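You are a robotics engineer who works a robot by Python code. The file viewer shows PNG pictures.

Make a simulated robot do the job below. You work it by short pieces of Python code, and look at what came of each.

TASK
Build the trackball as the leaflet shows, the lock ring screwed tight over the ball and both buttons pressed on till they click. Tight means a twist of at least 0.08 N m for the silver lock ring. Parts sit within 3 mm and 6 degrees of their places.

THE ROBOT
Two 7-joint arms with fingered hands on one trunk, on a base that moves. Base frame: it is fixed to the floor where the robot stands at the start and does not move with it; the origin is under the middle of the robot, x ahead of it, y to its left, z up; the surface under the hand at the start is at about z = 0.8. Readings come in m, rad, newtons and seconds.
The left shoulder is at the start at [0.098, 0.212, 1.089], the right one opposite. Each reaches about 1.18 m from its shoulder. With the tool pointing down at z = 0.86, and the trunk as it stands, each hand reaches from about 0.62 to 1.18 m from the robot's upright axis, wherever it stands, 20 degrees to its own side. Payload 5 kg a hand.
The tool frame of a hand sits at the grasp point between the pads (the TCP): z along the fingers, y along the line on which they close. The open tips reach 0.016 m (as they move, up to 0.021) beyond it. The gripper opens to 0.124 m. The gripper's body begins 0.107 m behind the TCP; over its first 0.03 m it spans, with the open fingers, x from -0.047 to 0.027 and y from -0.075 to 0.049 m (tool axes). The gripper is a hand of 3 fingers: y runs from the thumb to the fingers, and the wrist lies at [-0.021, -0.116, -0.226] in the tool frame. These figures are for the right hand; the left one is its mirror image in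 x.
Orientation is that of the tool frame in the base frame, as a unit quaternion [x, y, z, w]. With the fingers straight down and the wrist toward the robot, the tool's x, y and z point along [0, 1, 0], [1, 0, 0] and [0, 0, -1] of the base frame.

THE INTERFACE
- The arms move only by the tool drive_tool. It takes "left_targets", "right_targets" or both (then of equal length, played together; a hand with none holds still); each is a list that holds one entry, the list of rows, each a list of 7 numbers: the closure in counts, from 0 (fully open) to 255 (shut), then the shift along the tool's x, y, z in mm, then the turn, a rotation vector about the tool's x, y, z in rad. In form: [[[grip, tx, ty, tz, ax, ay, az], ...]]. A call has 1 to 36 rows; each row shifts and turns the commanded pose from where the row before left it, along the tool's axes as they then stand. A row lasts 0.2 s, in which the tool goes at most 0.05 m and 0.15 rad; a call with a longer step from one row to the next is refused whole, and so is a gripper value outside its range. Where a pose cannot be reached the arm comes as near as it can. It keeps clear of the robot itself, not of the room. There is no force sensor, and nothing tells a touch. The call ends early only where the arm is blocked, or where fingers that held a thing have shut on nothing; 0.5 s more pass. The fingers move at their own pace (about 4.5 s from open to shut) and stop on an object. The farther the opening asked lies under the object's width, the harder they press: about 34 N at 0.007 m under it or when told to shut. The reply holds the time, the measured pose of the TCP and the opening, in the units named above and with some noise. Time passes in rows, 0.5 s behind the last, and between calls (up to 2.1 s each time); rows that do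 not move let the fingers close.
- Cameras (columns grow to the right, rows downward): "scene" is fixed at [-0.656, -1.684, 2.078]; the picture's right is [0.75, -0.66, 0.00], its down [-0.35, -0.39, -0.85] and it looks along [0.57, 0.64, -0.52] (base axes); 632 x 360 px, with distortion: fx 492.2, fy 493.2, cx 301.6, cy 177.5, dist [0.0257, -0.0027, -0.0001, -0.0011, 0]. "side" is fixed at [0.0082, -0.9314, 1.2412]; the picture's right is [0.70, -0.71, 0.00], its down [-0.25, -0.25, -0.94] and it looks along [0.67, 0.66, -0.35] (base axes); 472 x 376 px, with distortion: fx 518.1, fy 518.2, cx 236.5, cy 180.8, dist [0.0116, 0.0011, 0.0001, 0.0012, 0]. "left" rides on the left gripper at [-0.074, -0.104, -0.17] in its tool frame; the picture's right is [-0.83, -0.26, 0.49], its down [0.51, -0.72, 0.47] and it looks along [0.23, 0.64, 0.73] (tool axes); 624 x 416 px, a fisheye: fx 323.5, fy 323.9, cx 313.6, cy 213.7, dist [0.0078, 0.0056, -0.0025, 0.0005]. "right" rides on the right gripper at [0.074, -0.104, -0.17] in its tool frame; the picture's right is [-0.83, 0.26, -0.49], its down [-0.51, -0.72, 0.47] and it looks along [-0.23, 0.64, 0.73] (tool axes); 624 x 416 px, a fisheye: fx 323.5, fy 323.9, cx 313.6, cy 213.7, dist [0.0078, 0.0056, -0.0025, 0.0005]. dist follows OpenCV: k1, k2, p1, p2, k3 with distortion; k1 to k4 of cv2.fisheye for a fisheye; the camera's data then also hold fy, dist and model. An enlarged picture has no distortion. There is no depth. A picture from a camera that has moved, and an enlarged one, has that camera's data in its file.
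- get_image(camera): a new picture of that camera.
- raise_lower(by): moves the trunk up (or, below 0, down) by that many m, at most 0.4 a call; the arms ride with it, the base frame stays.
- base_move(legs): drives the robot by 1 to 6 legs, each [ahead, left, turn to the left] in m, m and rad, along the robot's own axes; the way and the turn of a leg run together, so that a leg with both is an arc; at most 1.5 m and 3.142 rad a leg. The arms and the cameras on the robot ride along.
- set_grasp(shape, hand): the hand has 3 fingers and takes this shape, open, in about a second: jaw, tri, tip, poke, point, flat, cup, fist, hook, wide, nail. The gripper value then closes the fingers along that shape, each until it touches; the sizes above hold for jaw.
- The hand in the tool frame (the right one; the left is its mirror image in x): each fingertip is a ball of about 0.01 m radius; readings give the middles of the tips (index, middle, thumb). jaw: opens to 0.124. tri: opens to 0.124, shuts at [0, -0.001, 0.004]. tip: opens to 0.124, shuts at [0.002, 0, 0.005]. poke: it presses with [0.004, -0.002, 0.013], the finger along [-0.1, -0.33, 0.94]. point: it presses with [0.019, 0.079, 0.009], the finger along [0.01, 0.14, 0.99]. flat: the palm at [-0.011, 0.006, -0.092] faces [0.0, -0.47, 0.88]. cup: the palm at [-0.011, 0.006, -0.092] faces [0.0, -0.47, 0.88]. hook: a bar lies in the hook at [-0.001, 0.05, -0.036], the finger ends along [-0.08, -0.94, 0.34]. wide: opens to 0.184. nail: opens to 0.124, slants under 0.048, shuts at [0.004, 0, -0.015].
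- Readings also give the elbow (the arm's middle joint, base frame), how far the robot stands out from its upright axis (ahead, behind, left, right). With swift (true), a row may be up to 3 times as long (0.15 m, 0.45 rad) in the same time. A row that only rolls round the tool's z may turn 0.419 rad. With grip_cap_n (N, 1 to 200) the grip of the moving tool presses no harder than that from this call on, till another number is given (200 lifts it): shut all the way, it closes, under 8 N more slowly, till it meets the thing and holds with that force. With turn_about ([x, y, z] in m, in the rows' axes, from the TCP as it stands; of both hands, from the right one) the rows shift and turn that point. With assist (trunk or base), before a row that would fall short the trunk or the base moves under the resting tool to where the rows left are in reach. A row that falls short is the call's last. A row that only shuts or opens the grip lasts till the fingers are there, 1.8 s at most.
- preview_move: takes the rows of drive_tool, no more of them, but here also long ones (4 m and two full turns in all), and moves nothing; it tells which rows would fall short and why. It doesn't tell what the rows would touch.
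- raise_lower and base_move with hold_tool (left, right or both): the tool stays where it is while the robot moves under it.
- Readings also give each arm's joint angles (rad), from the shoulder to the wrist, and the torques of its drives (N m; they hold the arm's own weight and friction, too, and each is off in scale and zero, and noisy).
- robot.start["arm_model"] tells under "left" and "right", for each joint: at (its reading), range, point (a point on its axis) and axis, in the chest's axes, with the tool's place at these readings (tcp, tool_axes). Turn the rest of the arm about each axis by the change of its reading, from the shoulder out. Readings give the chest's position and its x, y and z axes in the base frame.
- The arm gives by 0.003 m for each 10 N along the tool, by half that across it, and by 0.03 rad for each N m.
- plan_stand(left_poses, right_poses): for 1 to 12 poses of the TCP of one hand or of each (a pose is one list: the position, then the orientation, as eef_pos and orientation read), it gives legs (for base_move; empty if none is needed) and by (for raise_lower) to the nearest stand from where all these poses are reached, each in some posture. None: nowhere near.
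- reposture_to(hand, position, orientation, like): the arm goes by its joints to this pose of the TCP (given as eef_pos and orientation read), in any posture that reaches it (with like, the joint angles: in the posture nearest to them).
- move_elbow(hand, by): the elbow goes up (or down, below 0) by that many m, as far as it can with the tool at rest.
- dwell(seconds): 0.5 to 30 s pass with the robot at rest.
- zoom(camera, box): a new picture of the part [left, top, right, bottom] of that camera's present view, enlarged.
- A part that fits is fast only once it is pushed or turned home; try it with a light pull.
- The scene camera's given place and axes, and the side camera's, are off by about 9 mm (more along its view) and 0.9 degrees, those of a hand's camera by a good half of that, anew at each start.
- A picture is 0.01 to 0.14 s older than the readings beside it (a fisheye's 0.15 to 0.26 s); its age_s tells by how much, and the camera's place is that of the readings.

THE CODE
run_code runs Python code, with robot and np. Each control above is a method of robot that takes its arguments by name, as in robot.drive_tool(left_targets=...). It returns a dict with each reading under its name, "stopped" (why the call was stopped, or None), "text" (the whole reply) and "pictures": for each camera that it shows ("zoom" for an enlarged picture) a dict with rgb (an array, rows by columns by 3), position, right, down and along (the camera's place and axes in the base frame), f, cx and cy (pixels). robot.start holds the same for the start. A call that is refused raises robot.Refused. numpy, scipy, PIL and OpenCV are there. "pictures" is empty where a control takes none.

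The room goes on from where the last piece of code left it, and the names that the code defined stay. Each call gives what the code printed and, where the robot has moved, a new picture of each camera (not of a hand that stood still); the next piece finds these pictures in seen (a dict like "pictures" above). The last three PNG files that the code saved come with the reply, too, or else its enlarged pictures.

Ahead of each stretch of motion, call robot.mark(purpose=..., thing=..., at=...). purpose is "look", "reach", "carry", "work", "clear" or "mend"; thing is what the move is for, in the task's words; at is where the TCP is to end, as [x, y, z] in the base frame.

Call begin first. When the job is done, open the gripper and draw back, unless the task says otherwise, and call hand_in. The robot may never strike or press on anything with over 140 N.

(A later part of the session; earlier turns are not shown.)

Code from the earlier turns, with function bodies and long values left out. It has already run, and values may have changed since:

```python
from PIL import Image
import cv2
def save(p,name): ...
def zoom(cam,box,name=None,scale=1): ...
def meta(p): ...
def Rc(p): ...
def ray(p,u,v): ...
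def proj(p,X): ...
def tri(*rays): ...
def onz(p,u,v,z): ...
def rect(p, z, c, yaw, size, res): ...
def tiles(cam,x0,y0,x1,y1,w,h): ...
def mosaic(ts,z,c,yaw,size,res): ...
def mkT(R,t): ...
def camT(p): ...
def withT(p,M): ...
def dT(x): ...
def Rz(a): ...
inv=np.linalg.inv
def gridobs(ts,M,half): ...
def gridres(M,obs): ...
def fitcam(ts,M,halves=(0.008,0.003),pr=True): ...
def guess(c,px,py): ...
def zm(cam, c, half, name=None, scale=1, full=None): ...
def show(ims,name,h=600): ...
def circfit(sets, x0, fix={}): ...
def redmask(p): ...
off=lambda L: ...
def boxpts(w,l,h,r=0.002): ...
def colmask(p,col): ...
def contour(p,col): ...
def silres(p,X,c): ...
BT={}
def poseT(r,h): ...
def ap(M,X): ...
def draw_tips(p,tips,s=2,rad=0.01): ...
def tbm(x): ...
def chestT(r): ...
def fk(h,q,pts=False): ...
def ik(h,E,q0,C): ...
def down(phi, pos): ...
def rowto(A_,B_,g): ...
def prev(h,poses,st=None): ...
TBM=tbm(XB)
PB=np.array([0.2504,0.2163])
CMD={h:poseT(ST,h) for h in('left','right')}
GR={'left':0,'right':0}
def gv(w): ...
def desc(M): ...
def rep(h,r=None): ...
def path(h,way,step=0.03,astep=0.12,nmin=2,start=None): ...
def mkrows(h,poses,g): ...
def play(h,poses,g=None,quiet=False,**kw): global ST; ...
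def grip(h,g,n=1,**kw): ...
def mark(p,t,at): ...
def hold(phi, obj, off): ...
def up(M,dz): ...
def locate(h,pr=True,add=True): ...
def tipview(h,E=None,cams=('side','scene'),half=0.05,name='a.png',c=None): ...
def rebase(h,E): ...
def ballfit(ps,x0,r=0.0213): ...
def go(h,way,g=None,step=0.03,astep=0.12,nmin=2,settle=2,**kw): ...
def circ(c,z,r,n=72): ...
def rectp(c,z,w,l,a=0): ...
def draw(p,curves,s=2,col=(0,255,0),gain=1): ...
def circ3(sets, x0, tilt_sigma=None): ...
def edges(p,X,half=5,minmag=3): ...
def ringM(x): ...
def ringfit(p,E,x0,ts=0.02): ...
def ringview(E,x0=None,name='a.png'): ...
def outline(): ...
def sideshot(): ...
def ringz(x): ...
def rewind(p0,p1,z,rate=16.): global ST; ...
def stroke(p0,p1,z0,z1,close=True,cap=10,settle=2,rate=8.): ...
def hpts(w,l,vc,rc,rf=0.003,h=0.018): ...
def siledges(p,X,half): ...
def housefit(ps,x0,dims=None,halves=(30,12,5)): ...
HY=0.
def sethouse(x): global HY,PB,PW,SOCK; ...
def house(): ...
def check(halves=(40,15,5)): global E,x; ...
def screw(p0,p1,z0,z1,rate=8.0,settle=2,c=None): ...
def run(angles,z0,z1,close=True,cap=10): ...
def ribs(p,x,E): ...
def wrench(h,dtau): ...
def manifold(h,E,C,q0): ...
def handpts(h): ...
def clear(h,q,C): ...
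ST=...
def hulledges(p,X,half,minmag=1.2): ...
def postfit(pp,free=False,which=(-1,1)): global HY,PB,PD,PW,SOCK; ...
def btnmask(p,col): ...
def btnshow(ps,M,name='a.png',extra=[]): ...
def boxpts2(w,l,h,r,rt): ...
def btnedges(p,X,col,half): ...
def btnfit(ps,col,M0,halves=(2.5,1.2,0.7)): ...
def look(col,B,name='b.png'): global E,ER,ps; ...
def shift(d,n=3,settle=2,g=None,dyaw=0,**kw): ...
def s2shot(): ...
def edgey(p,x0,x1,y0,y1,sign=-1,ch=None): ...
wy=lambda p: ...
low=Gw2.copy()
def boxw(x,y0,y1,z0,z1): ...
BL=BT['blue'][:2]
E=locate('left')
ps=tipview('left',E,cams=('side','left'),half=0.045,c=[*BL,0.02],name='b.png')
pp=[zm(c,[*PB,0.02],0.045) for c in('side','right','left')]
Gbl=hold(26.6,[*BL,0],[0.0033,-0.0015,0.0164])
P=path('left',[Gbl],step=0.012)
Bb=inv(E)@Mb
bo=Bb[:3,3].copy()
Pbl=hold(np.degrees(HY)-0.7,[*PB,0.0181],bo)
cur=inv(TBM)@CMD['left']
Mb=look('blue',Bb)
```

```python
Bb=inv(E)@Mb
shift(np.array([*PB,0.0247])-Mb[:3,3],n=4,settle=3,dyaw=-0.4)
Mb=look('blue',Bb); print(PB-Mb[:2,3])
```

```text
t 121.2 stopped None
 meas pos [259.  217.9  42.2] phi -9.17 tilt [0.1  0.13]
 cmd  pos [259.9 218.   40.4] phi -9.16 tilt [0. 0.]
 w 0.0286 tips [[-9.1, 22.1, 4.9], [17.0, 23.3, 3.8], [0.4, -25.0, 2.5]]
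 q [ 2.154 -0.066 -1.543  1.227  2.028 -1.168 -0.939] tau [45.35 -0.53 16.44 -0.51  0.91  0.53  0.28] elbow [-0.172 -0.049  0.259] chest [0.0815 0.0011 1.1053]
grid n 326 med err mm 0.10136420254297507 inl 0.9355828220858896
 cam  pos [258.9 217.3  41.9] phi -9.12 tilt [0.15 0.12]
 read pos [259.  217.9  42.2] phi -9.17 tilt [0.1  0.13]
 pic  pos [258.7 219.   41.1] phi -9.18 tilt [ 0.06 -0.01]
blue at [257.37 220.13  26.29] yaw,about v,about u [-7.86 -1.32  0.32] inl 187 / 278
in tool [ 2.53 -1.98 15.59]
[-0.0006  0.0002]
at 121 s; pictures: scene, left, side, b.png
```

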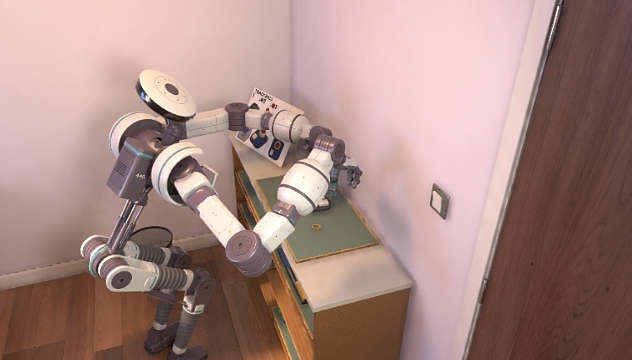

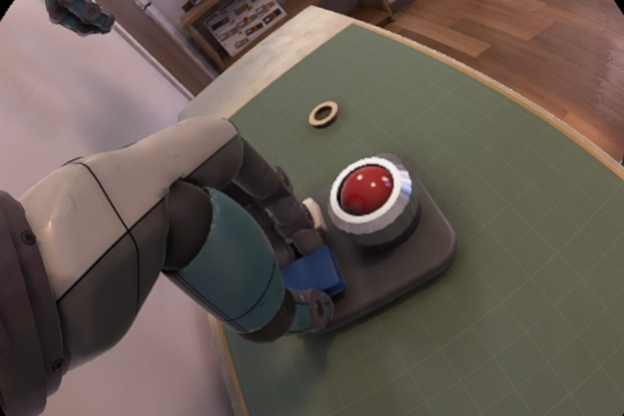

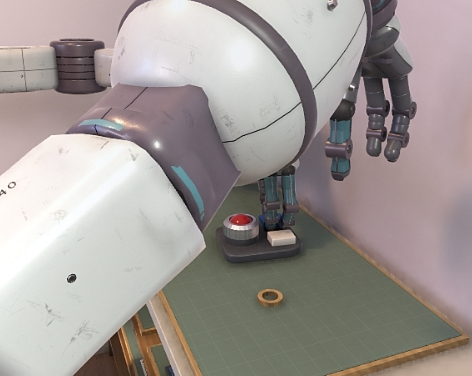

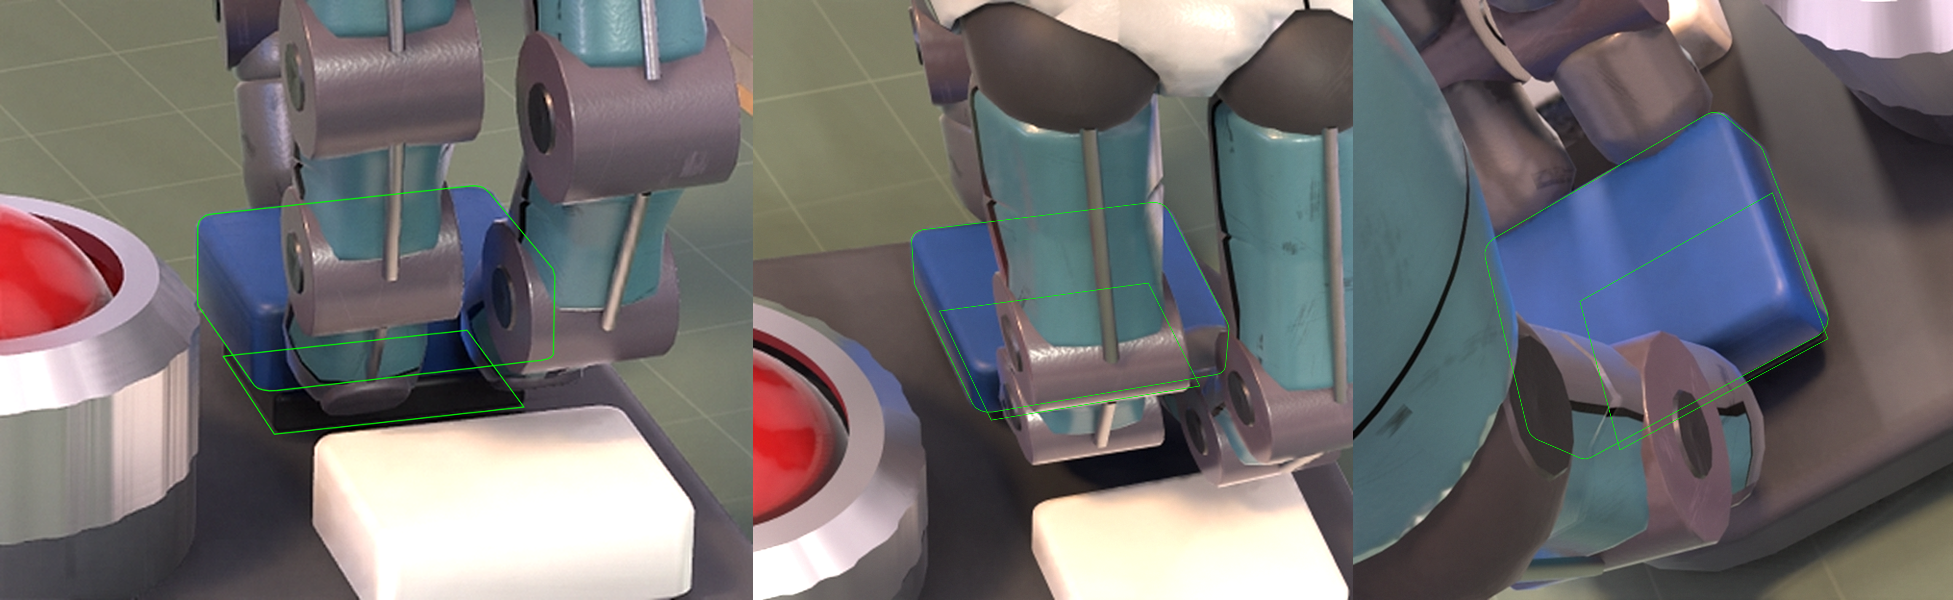

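```python
tauL=np.array(ST['left_joint torques']); zoff=E[2,3]-(inv(TBM)@CMD['left'])[2,3]
shift([-0.0005,0.0002,-0.0058],n=3,settle=2)
Mb=look('blue',Bb); print(PB-Mb[:2,3],'lag',E[2,3]-(inv(TBM)@CMD['left'])[2,3]-zoff, np.array(ST['left_joint torques'])-tauL)
```

```text
t 122.3 stopped None
 meas pos [258.3 218.   36.8] phi -9.06 tilt [0.2  0.26]
 cmd  pos [259.4 218.2  34.6] phi -9.16 tilt [0. 0.]
 w 0.0286 tips [[-8.8, 23.6, 4.9], [17.0, 23.3, 3.8], [0.4, -25.0, 2.5]]
 q [ 2.154 -0.065 -1.557  1.225  2.039 -1.154 -0.949] tau [43.   -0.46 14.76  0.12  0.5   0.15  0.22] elbow [-0.175 -0.049  0.264] chest [0.0814 0.0012 1.1049]
grid n 325 med err mm 0.10138771425360904 inl 0.9323076923076923
 cam  pos [258.  217.6  36.2] phi -9.05 tilt [0.29 0.19]
 read pos [258.3 218.   36.8] phi -9.06 tilt [0.2  0.26]
 pic  pos [259.2 216.9  35.7] phi -9.15 tilt [ 0.27 -0.08]
blue at [256.73 220.46  20.51] yaw,about v,about u [-7.56 -1.61  0.41] inl 199 / 288
in tool [ 2.57 -1.76 15.67]
[ 0.0001 -0.0001] lag 9.026760616931417e-05 [-2.35  0.07 -1.68  0.63 -0.41 -0.38 -0.06]
at 122 s; pictures: scene, left, side, b.png
```

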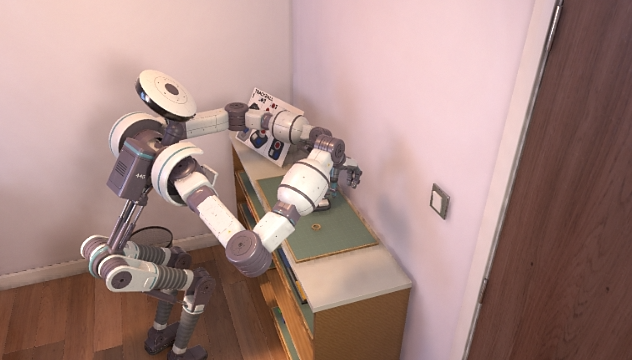

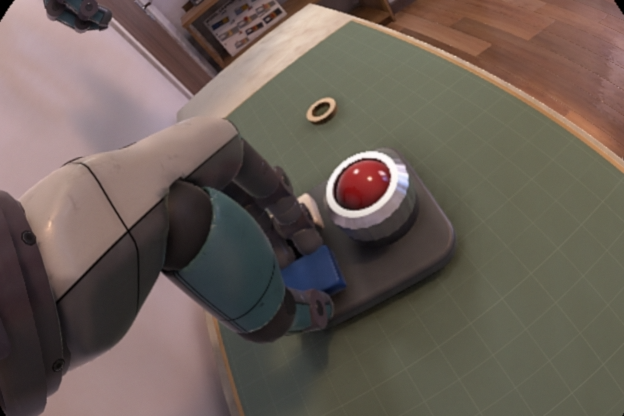

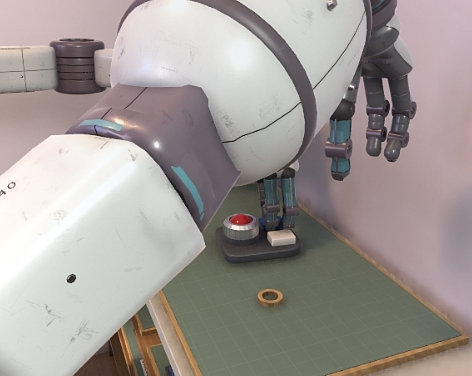

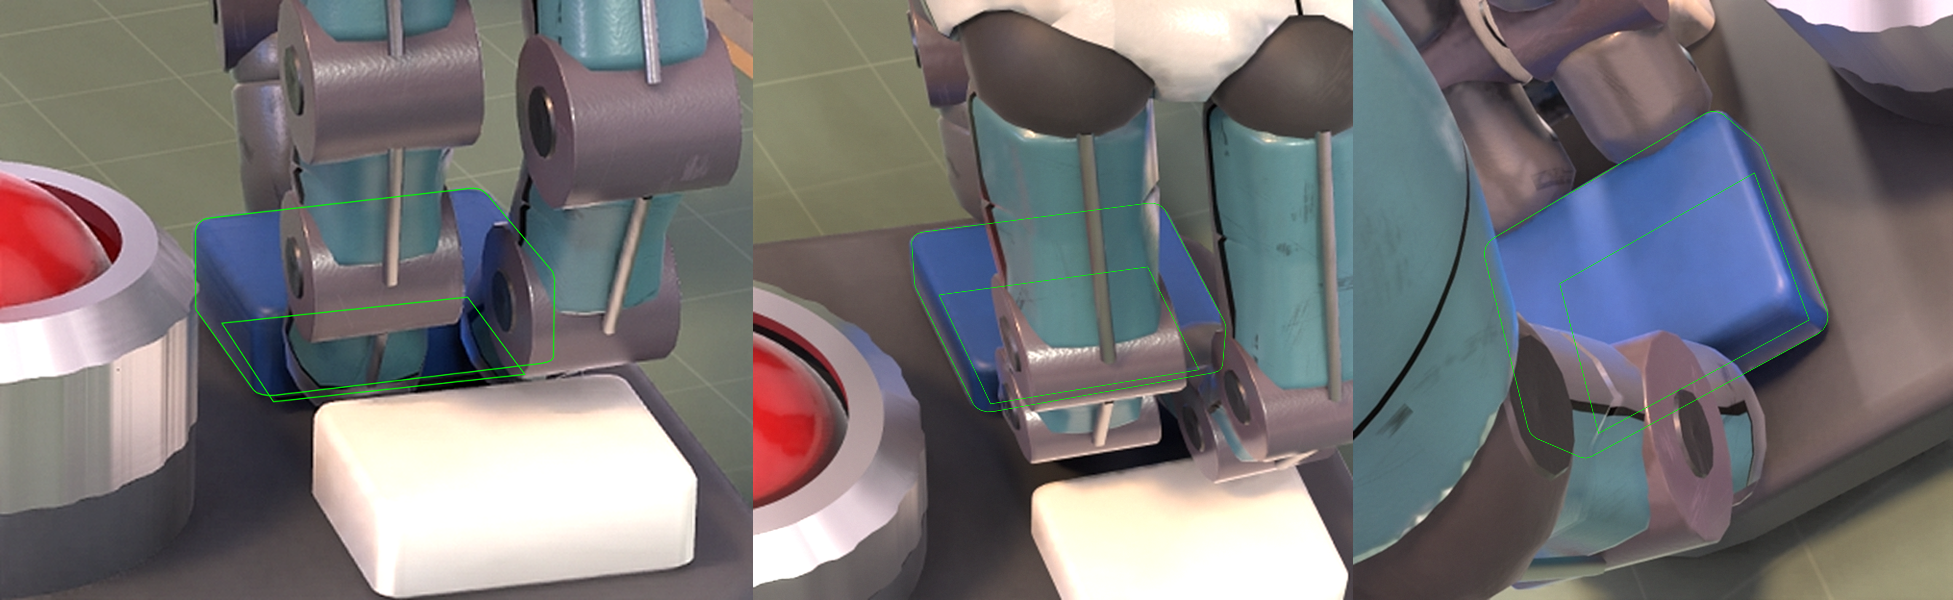

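```python
cur=inv(TBM)@CMD['left']; Gb2=cur.copy()
c1=cur@mkT(np.eye(3),[0,-0.0008,0])
top=cur@mkT(np.eye(3),[0.0,-0.001,0]); top[2,3]=0.0512
mark('work','blue button',up(top,-0.006)[:3,3])
play('left',[cur,up(c1,0.005),up(c1,0.012),top,top,top],[gv(0.035)]*5+[gv(0.001)],grip_cap_n=8)
E=locate('left'); ER=locate('right',pr=False); b2=s2shot()
ps=[zm(c,[*PB,0.03],0.04) for c in('side','right','left')]
Mb=btnfit(ps,'blue',up(Mb,-0.0008)); btnshow(ps,Mb,'b.png')
tauL=np.array(ST['left_joint torques']); zoff=E[2,3]-(inv(TBM)@CMD['left'])[2,3]
```

```text
t 126.1 stopped None
 meas pos [257.9 219.5  52.5] phi -9.17 tilt [0.1  0.13]
 cmd  pos [258.4 218.4  51.2] phi -9.16 tilt [0. 0.]
 w 0.0 tips [[-9.0, 6.3, 5.0], [15.8, 4.8, 4.1], [1.3, -8.2, 3.5]]
 q [ 2.168 -0.066 -1.541  1.222  2.042 -1.175 -0.939] tau [45.86 -0.31 16.92  1.27  0.74  0.53  0.12] elbow [-0.171 -0.049  0.27 ] chest [0.0816 0.0011 1.1049]
grid n 364 med err mm 0.09746704576355653 inl 0.9340659340659341
 cam  pos [257.9 218.8  52. ] phi -9.11 tilt [0.15 0.12]
 read pos [257.9 219.5  52.5] phi -9.17 tilt [0.1  0.13]
 pic  pos [258.6 219.1  52.7] phi -9.25 tilt [ 0.05 -0.01]
blue at [256.98 220.28  19.71] yaw,about v,about u [-8.03  0.38  0.43] inl 262 / 385
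at 126 s; pictures: scene, left, side, b.png
```

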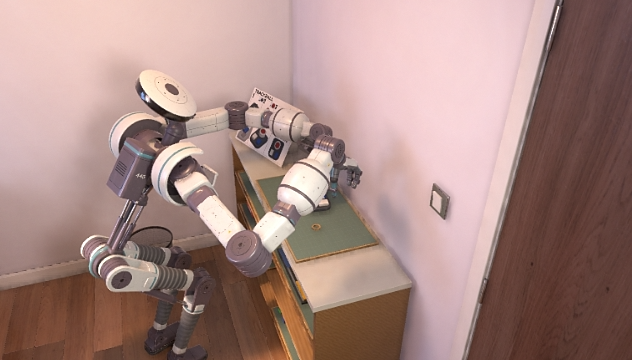

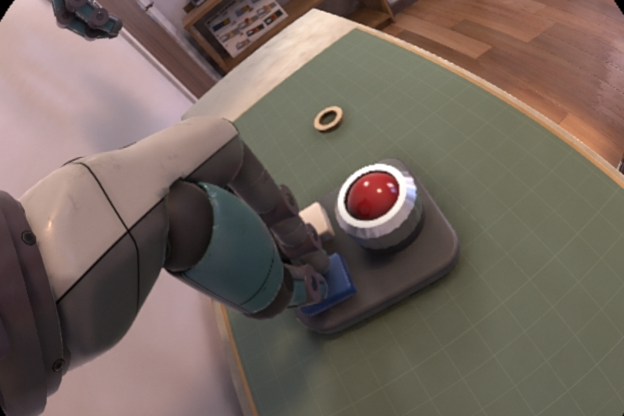

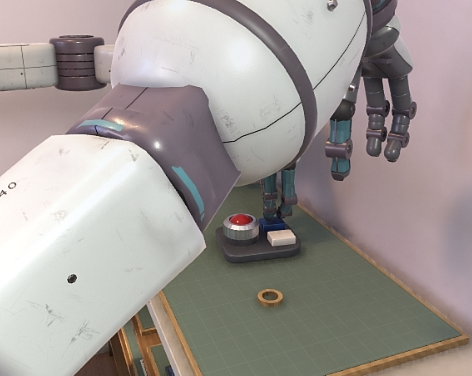

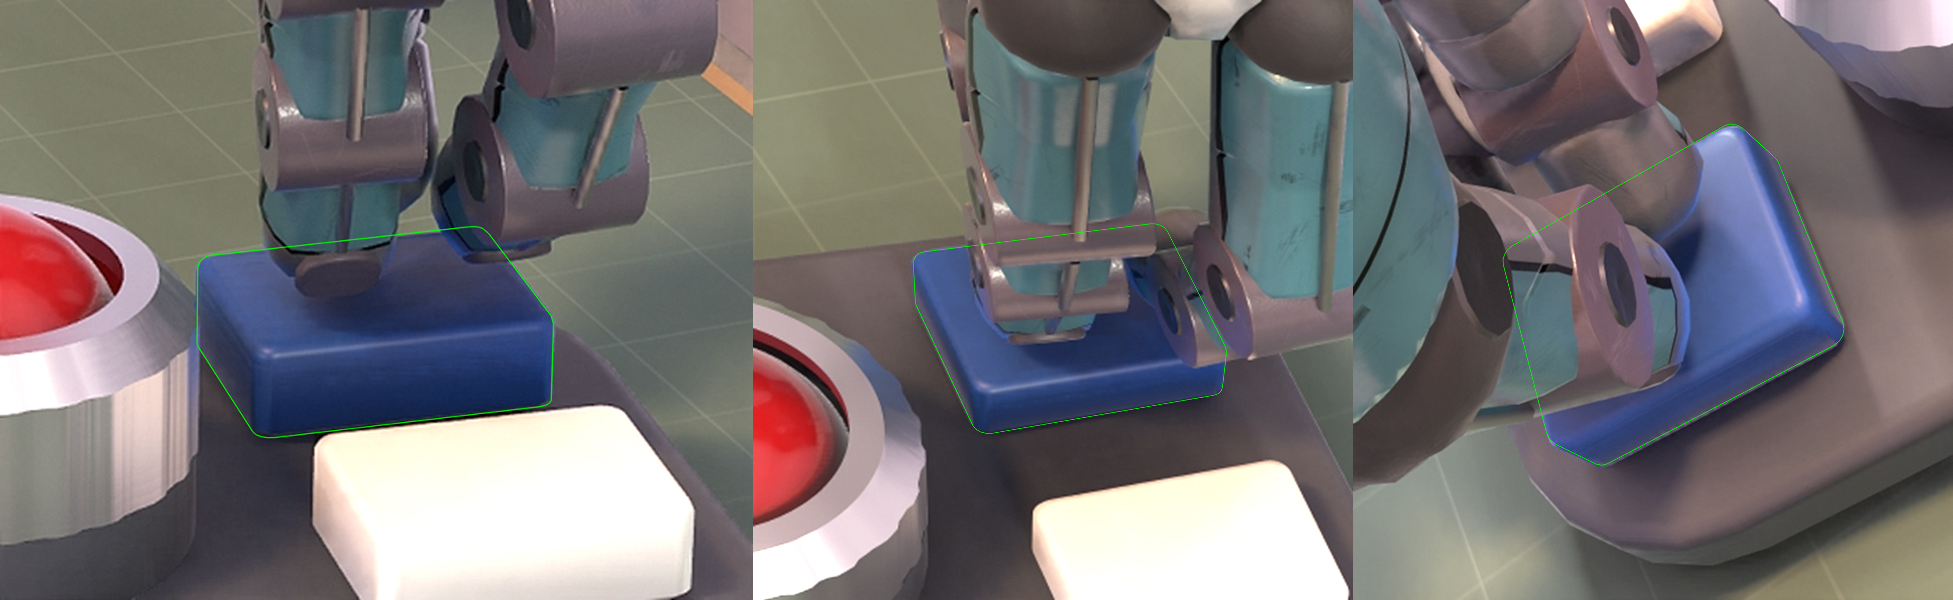

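```python
shift([0,0,-0.0132],n=5,settle=1,grip_cap_n=20)
E=locate('left'); ER=locate('right',pr=False); b3=s2shot()
ps=[zm(c,[*PB,0.03],0.04) for c in('side','right','left')]
Mb=btnfit(ps,'blue',Mb); btnshow(ps,Mb,'b.png')
print('lag',E[2,3]-(inv(TBM)@CMD['left'])[2,3]-zoff, np.array(ST['left_joint torques'])-tauL)
show([draw(p,[],gain=1.4) for p in(b2,b3)],'a.png',752)
```

```text
t 127.5 stopped None
 meas pos [258.1 217.7  45.7] phi -8.81 tilt [0.1  0.13]
 cmd  pos [258.4 218.4  38. ] phi -9.16 tilt [0. 0.]
 w 0.0 tips [[-8.7, 4.5, 4.6], [14.4, 2.4, 3.5], [0.8, -7.2, 3.2]]
 q [ 2.157 -0.066 -1.541  1.225  2.032 -1.169 -0.937] tau [38.72 -4.39  8.06  0.76 -0.02 -0.08  0.41] elbow [-0.17  -0.048  0.263] chest [0.0805 0.0016 1.1058]
grid n 340 med err mm 0.10244992771470812 inl 0.9235294117647059
 cam  pos [257.4 217.3  45.9] phi -9.01 tilt [0.21 0.16]
 read pos [258.1 217.7  45.7] phi -8.81 tilt [0.1  0.13]
 pic  pos [259.7 218.5  46.1] phi -9.09 tilt [0.16 0.  ]
blue at [257.97 219.95  19.08] yaw,about v,about u [-8.23 -2.5   0.15] inl 212 / 353
lag 0.007035553992518845 [-7.14 -4.08 -8.86 -0.51 -0.76 -0.61  0.29]
at 128 s; pictures: scene, left, side, b.png, a.png
```

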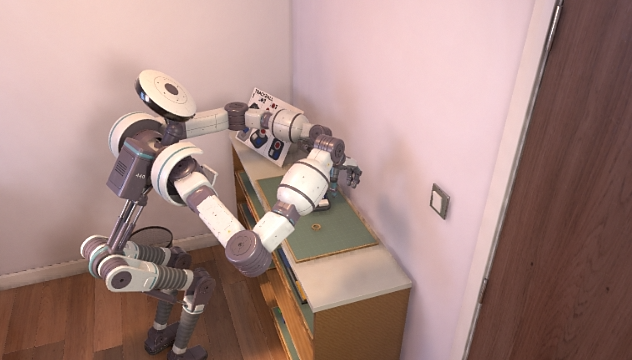

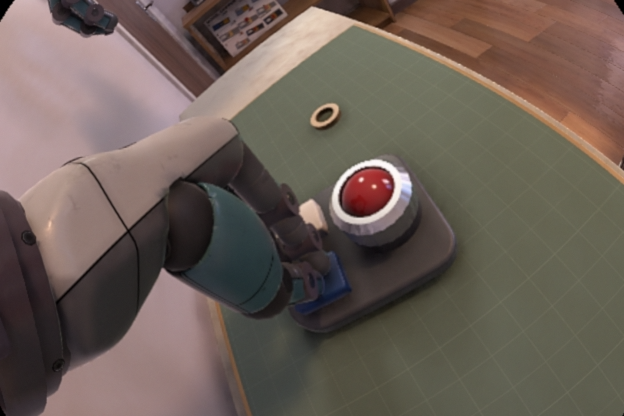

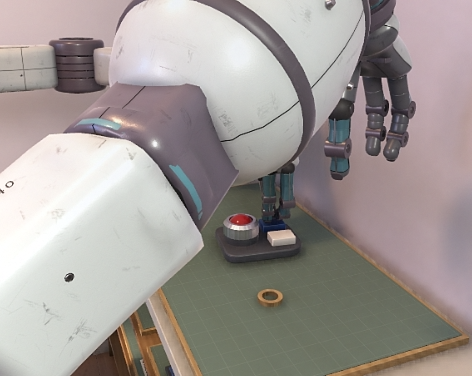

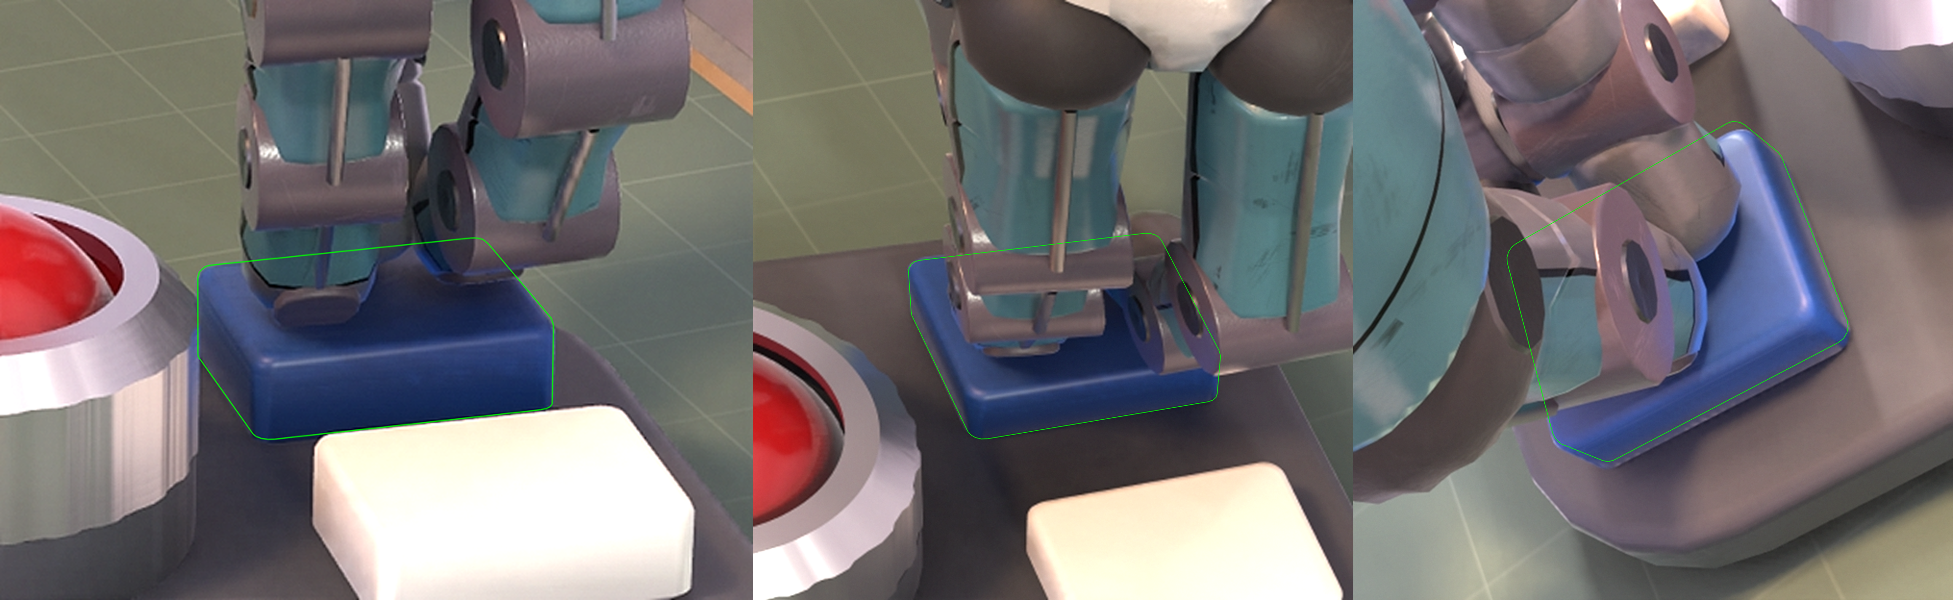

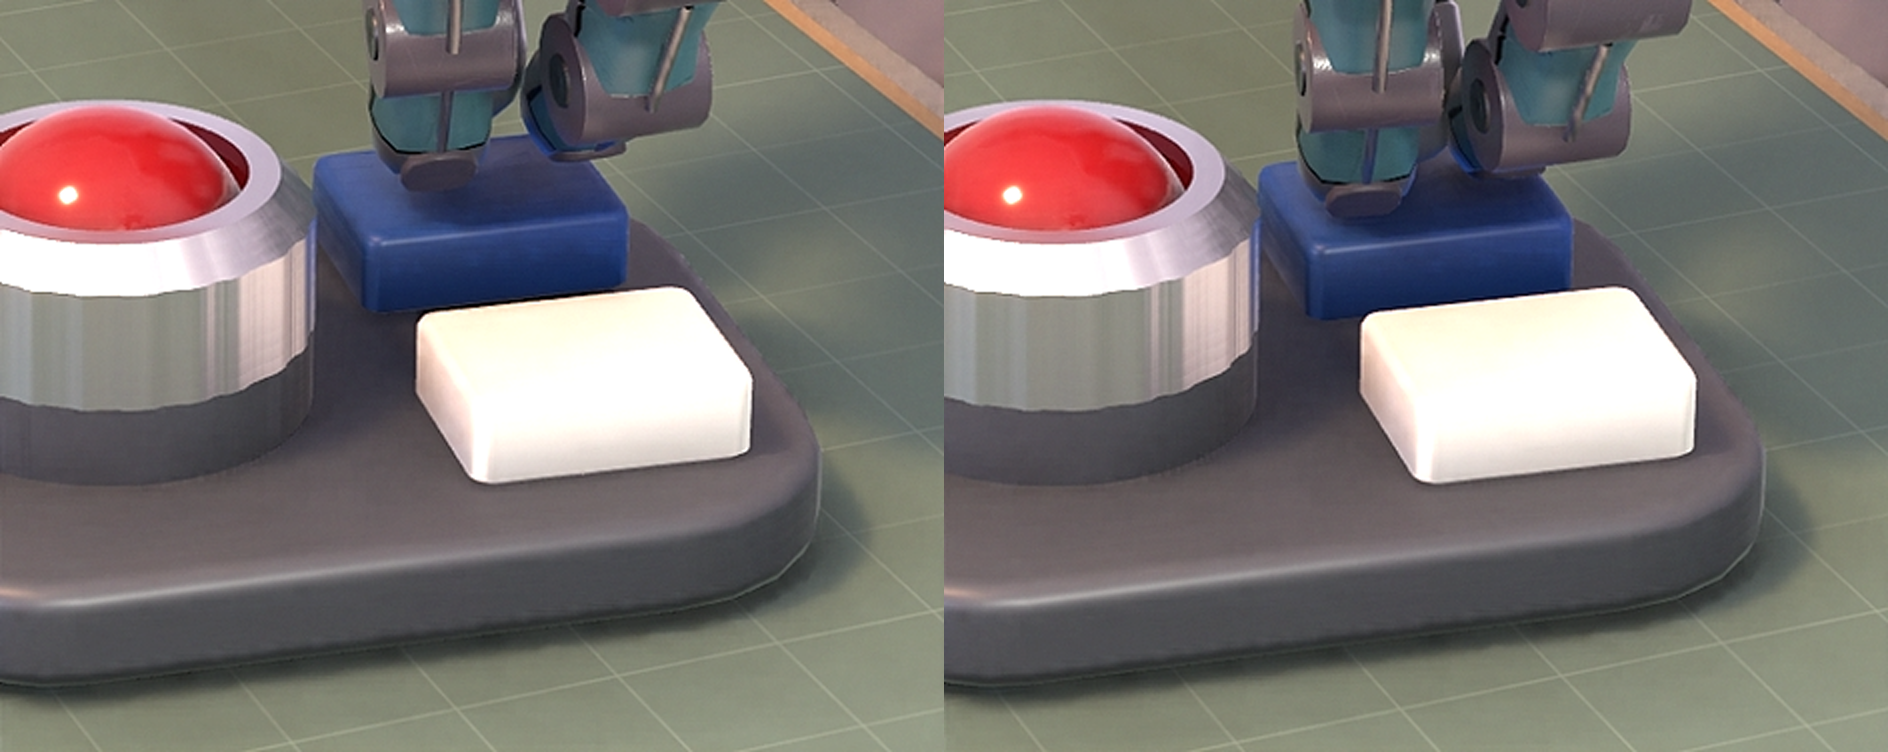

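```python
low=Gb2@mkT(np.eye(3),[0,-0.0012,0]); low[2,3]=0.0338
play('left',[up(top,-0.006),top,top,up(low,0.011),up(low,0.005),up(low,0.001),low,low],[gv(0.001)]*2+[gv(0.036)]*6,grip_cap_n=8)
b5=s2shot(); E=locate('left'); print(np.array(ST['left_joint torques'])-tauL)
ps=tipview('left',E,cams=('side','left'),half=0.04,c=[*PB,0.03],name='b.png')
```

```text
t 130.3 stopped None
 meas pos [258.8 217.5  37.6] phi -9.17 tilt [0.56 0.18]
 cmd  pos [258.2 218.4  33.8] phi -9.16 tilt [0. 0.]
 w 0.0368 tips [[-7.9, 27.8, 4.4], [14.1, 26.3, 3.8], [-0.7, -28.4, 3.0]]
 q [ 2.152 -0.063 -1.548  1.227  2.033 -1.157 -0.948] tau [44.51 -0.74 13.12  0.47  0.19  0.52  0.35] elbow [-0.175 -0.051  0.26 ] chest [0.0814 0.002  1.1035]
grid n 315 med err mm 0.09451687041621415 inl 0.9365079365079365
 cam  pos [258.  217.9  37.8] phi -9.09 tilt [0.54 0.25]
 read pos [258.8 217.5  37.6] phi -9.17 tilt [0.56 0.18]
 pic  pos [258.5 217.6  36.5] phi -9.17 tilt [0.45 0.09]
[-1.35 -0.43 -3.8  -0.8  -0.55 -0.01  0.23]
tips [[284.3, 205.7, 33.6], [286.3, 227.6, 34.3], [229.9, 221.7, 34.6]]
at 130 s; pictures: scene, left, side, b.png
```

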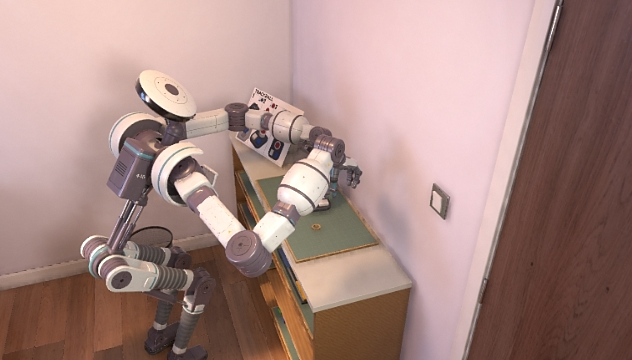

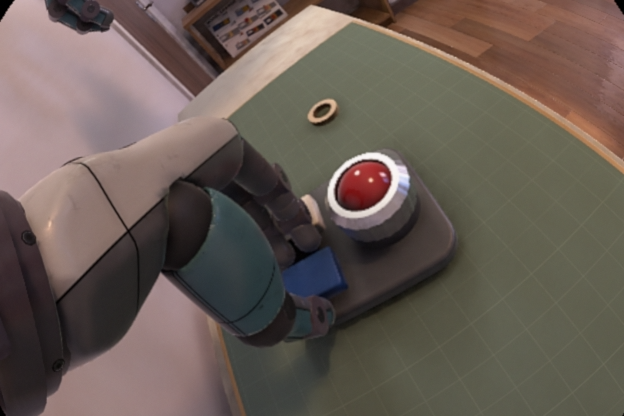

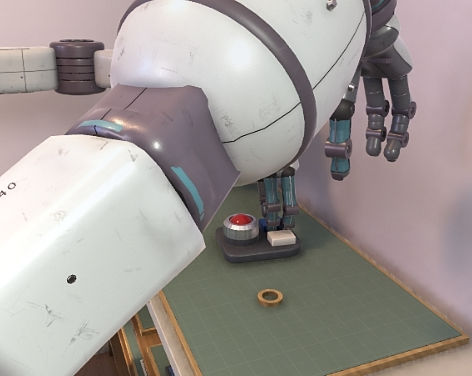

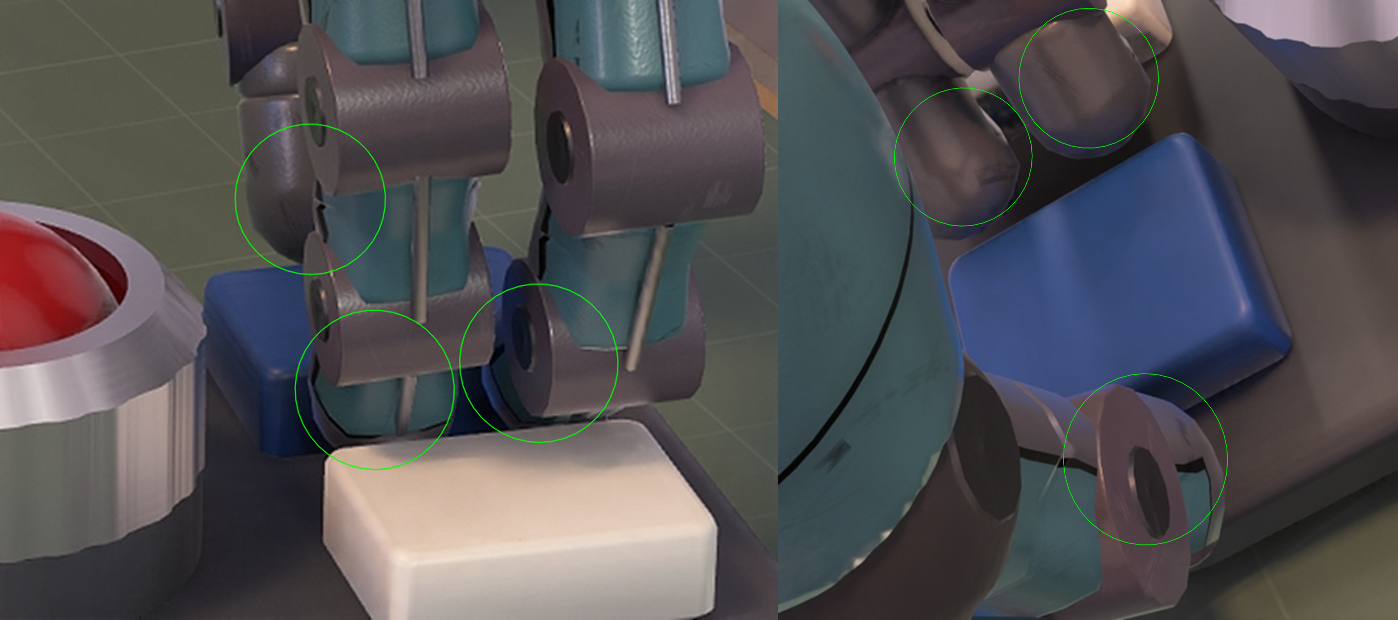

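```python
l0=up(low,-0.0003)
play('left',[low,l0,l0,l0,l0],[gv(0.030)]*3+[gv(0.020)]*2,grip_cap_n=10)
b5=s2shot(); E=locate('left')
play('left',[up(low,0.0015),up(low,0.0035),up(low,0.0035),up(low,0.0035)],None)
b6=s2shot(); E=locate('left')
show([draw(p,[],gain=1.4) for p in(b5,b6)],'a.png',752)
Image.fromarray(cv2.resize((128+3*(b6['rgb'].astype(float)-b5['rgb'])).clip(0,255).astype(np.uint8),None,fx=2,fy=2)).save('b.png')
```

```text
t 131.7 stopped None
 meas pos [258.3 219.5  38. ] phi -9.17 tilt [0.34 0.04]
 cmd  pos [258.2 218.4  33.5] phi -9.16 tilt [0. 0.]
 w 0.0287 tips [[-8.3, 23.4, 5.0], [15.6, 22.9, 4.7], [-0.7, -24.2, 3.1]]
 q [ 2.152 -0.066 -1.55   1.223  2.033 -1.159 -0.948] tau [41.12 -1.08 14.21 -1.1   0.15  0.08  0.36] elbow [-0.172 -0.048  0.259] chest [0.0813 0.0019 1.1035]
grid n 316 med err mm 0.09641332580667683 inl 0.9430379746835443
 cam  pos [258.3 218.1  36.8] phi -9.12 tilt [0.33 0.21]
 read pos [258.3 219.5  38. ] phi -9.17 tilt [0.34 0.04]
 pic  pos [259.2 219.2  36.7] phi -9.16 tilt [0.34 0.09]
t 132.6 stopped None
 meas pos [257.6 219.7  38.7] phi -9.17 tilt [0.23 0.03]
 cmd  pos [258.2 218.4  37.3] phi -9.16 tilt [0. 0.]
 w 0.0269 tips [[-8.3, 23.4, 5.0], [15.6, 22.9, 4.7], [-0.5, -22.4, 3.8]]
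 q [ 2.152 -0.068 -1.548  1.22   2.032 -1.166 -0.948] tau [45.3   1.   15.28 -2.4   0.32  0.55  0.42] elbow [-0.169 -0.049  0.261] chest [0.0815 0.0017 1.1034]
grid n 318 med err mm 0.09852708656171716 inl 0.940251572327044
 cam  pos [258.2 218.6  37.7] phi -9.17 tilt [0.22 0.11]
 read pos [257.6 219.7  38.7] phi -9.17 tilt [0.23 0.03]
 pic  pos [258.9 220.5  37.9] phi -9.28 tilt [ 0.17 -0.13]
at 133 s; pictures: scene, left, side, a.png, b.png
```

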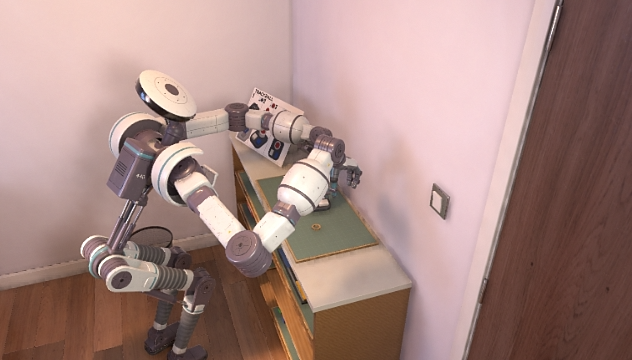

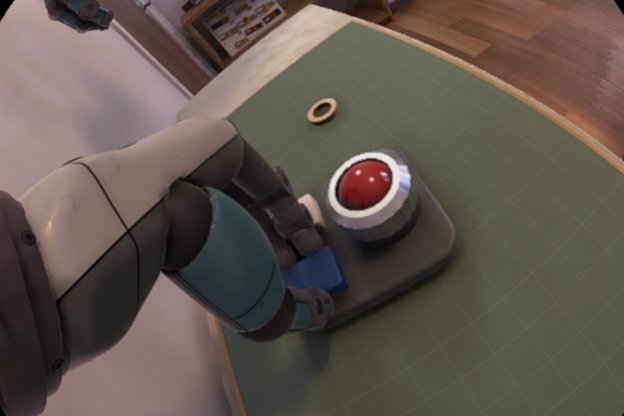

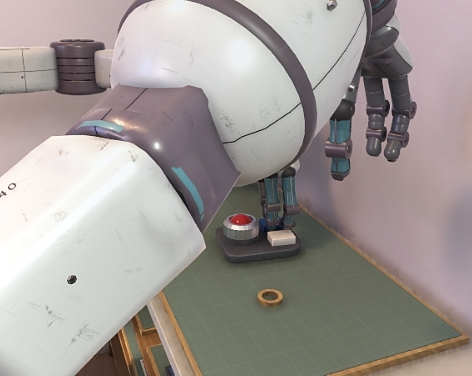

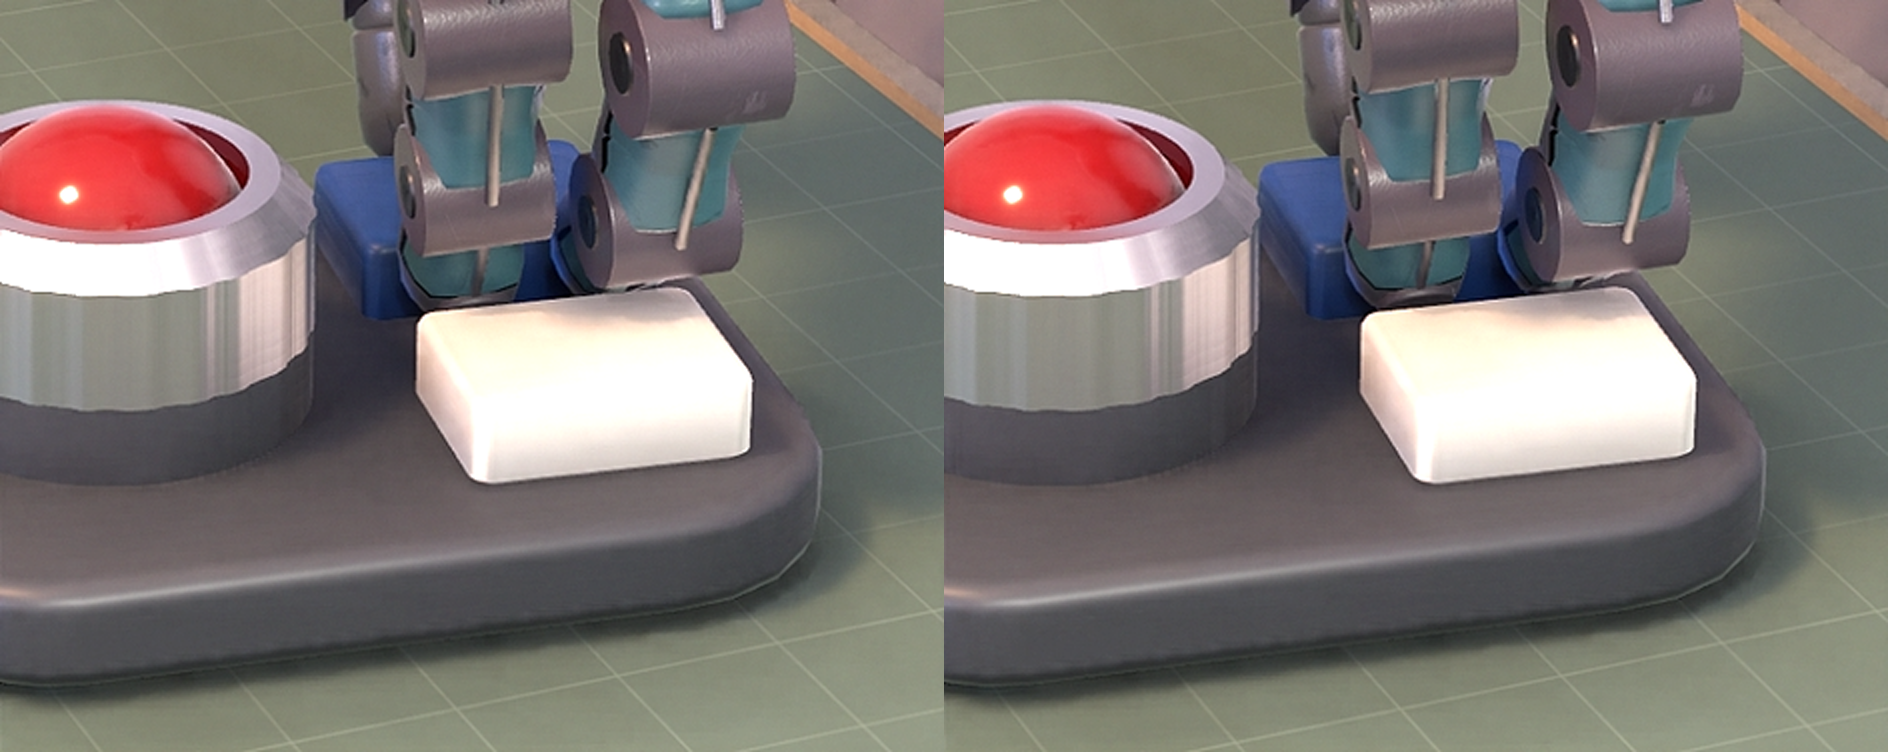

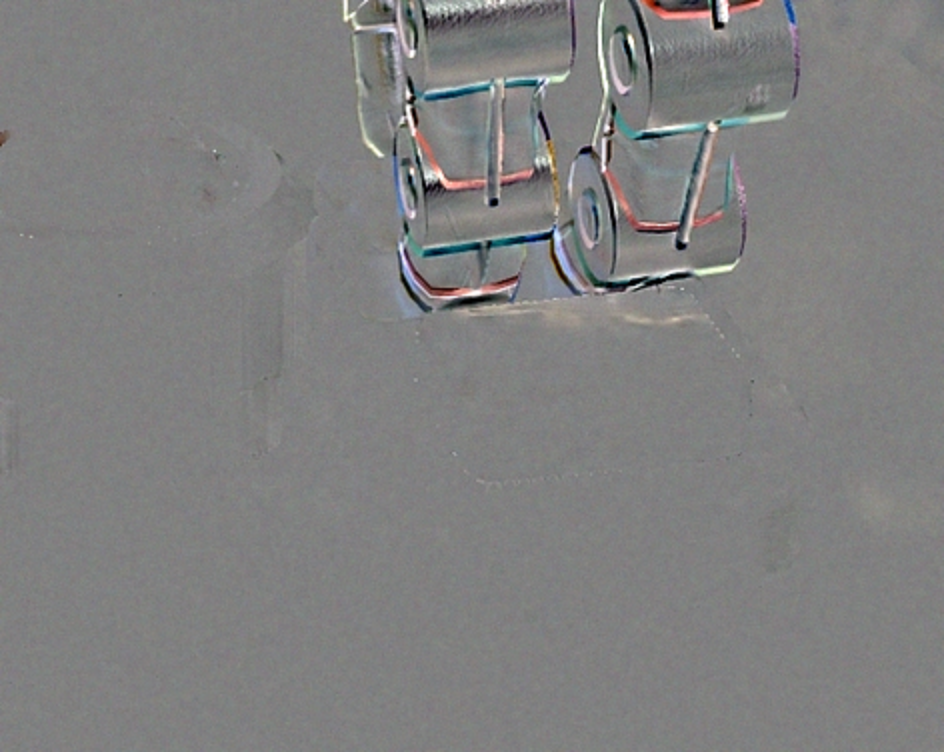

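```python
play('left',[up(low,0.005),up(low,0.006),up(low,0.006),up(low,0.006)],None)
b7=s2shot(); E=locate('left')
show([draw(p,[],gain=1.4) for p in(b6,b7)],'a.png',752)
Image.fromarray(cv2.resize((128+3*(b7['rgb'].astype(float)-b6['rgb'])).clip(0,255).astype(np.uint8),None,fx=2,fy=2)).save('b.png')
```

```text
t 133.5 stopped None
 meas pos [258.9 219.9  41. ] phi -9.06 tilt [0.23 0.03]
 cmd  pos [258.2 218.4  39.8] phi -9.16 tilt [0. 0.]
 w 0.0266 tips [[-8.3, 20.8, 3.8], [14.2, 21.8, 3.7], [-0.3, -21.6, 4.1]]
 q [ 2.155 -0.066 -1.545  1.222  2.032 -1.166 -0.944] tau [45.4  -0.17 15.99 -0.55  0.65  0.45  0.29] elbow [-0.173 -0.05   0.263] chest [0.0814 0.0017 1.1035]
grid n 326 med err mm 0.09487474795021045 inl 0.941717791411043
 cam  pos [258.1 218.5  41. ] phi -9.10 tilt [0.18 0.16]
 read pos [258.9 219.9  41. ] phi -9.06 tilt [0.23 0.03]
 pic  pos [258.9 217.7  40.3] phi -9.13 tilt [ 0.1  -0.06]
at 134 s; pictures: scene, left, side, a.png, b.png
```

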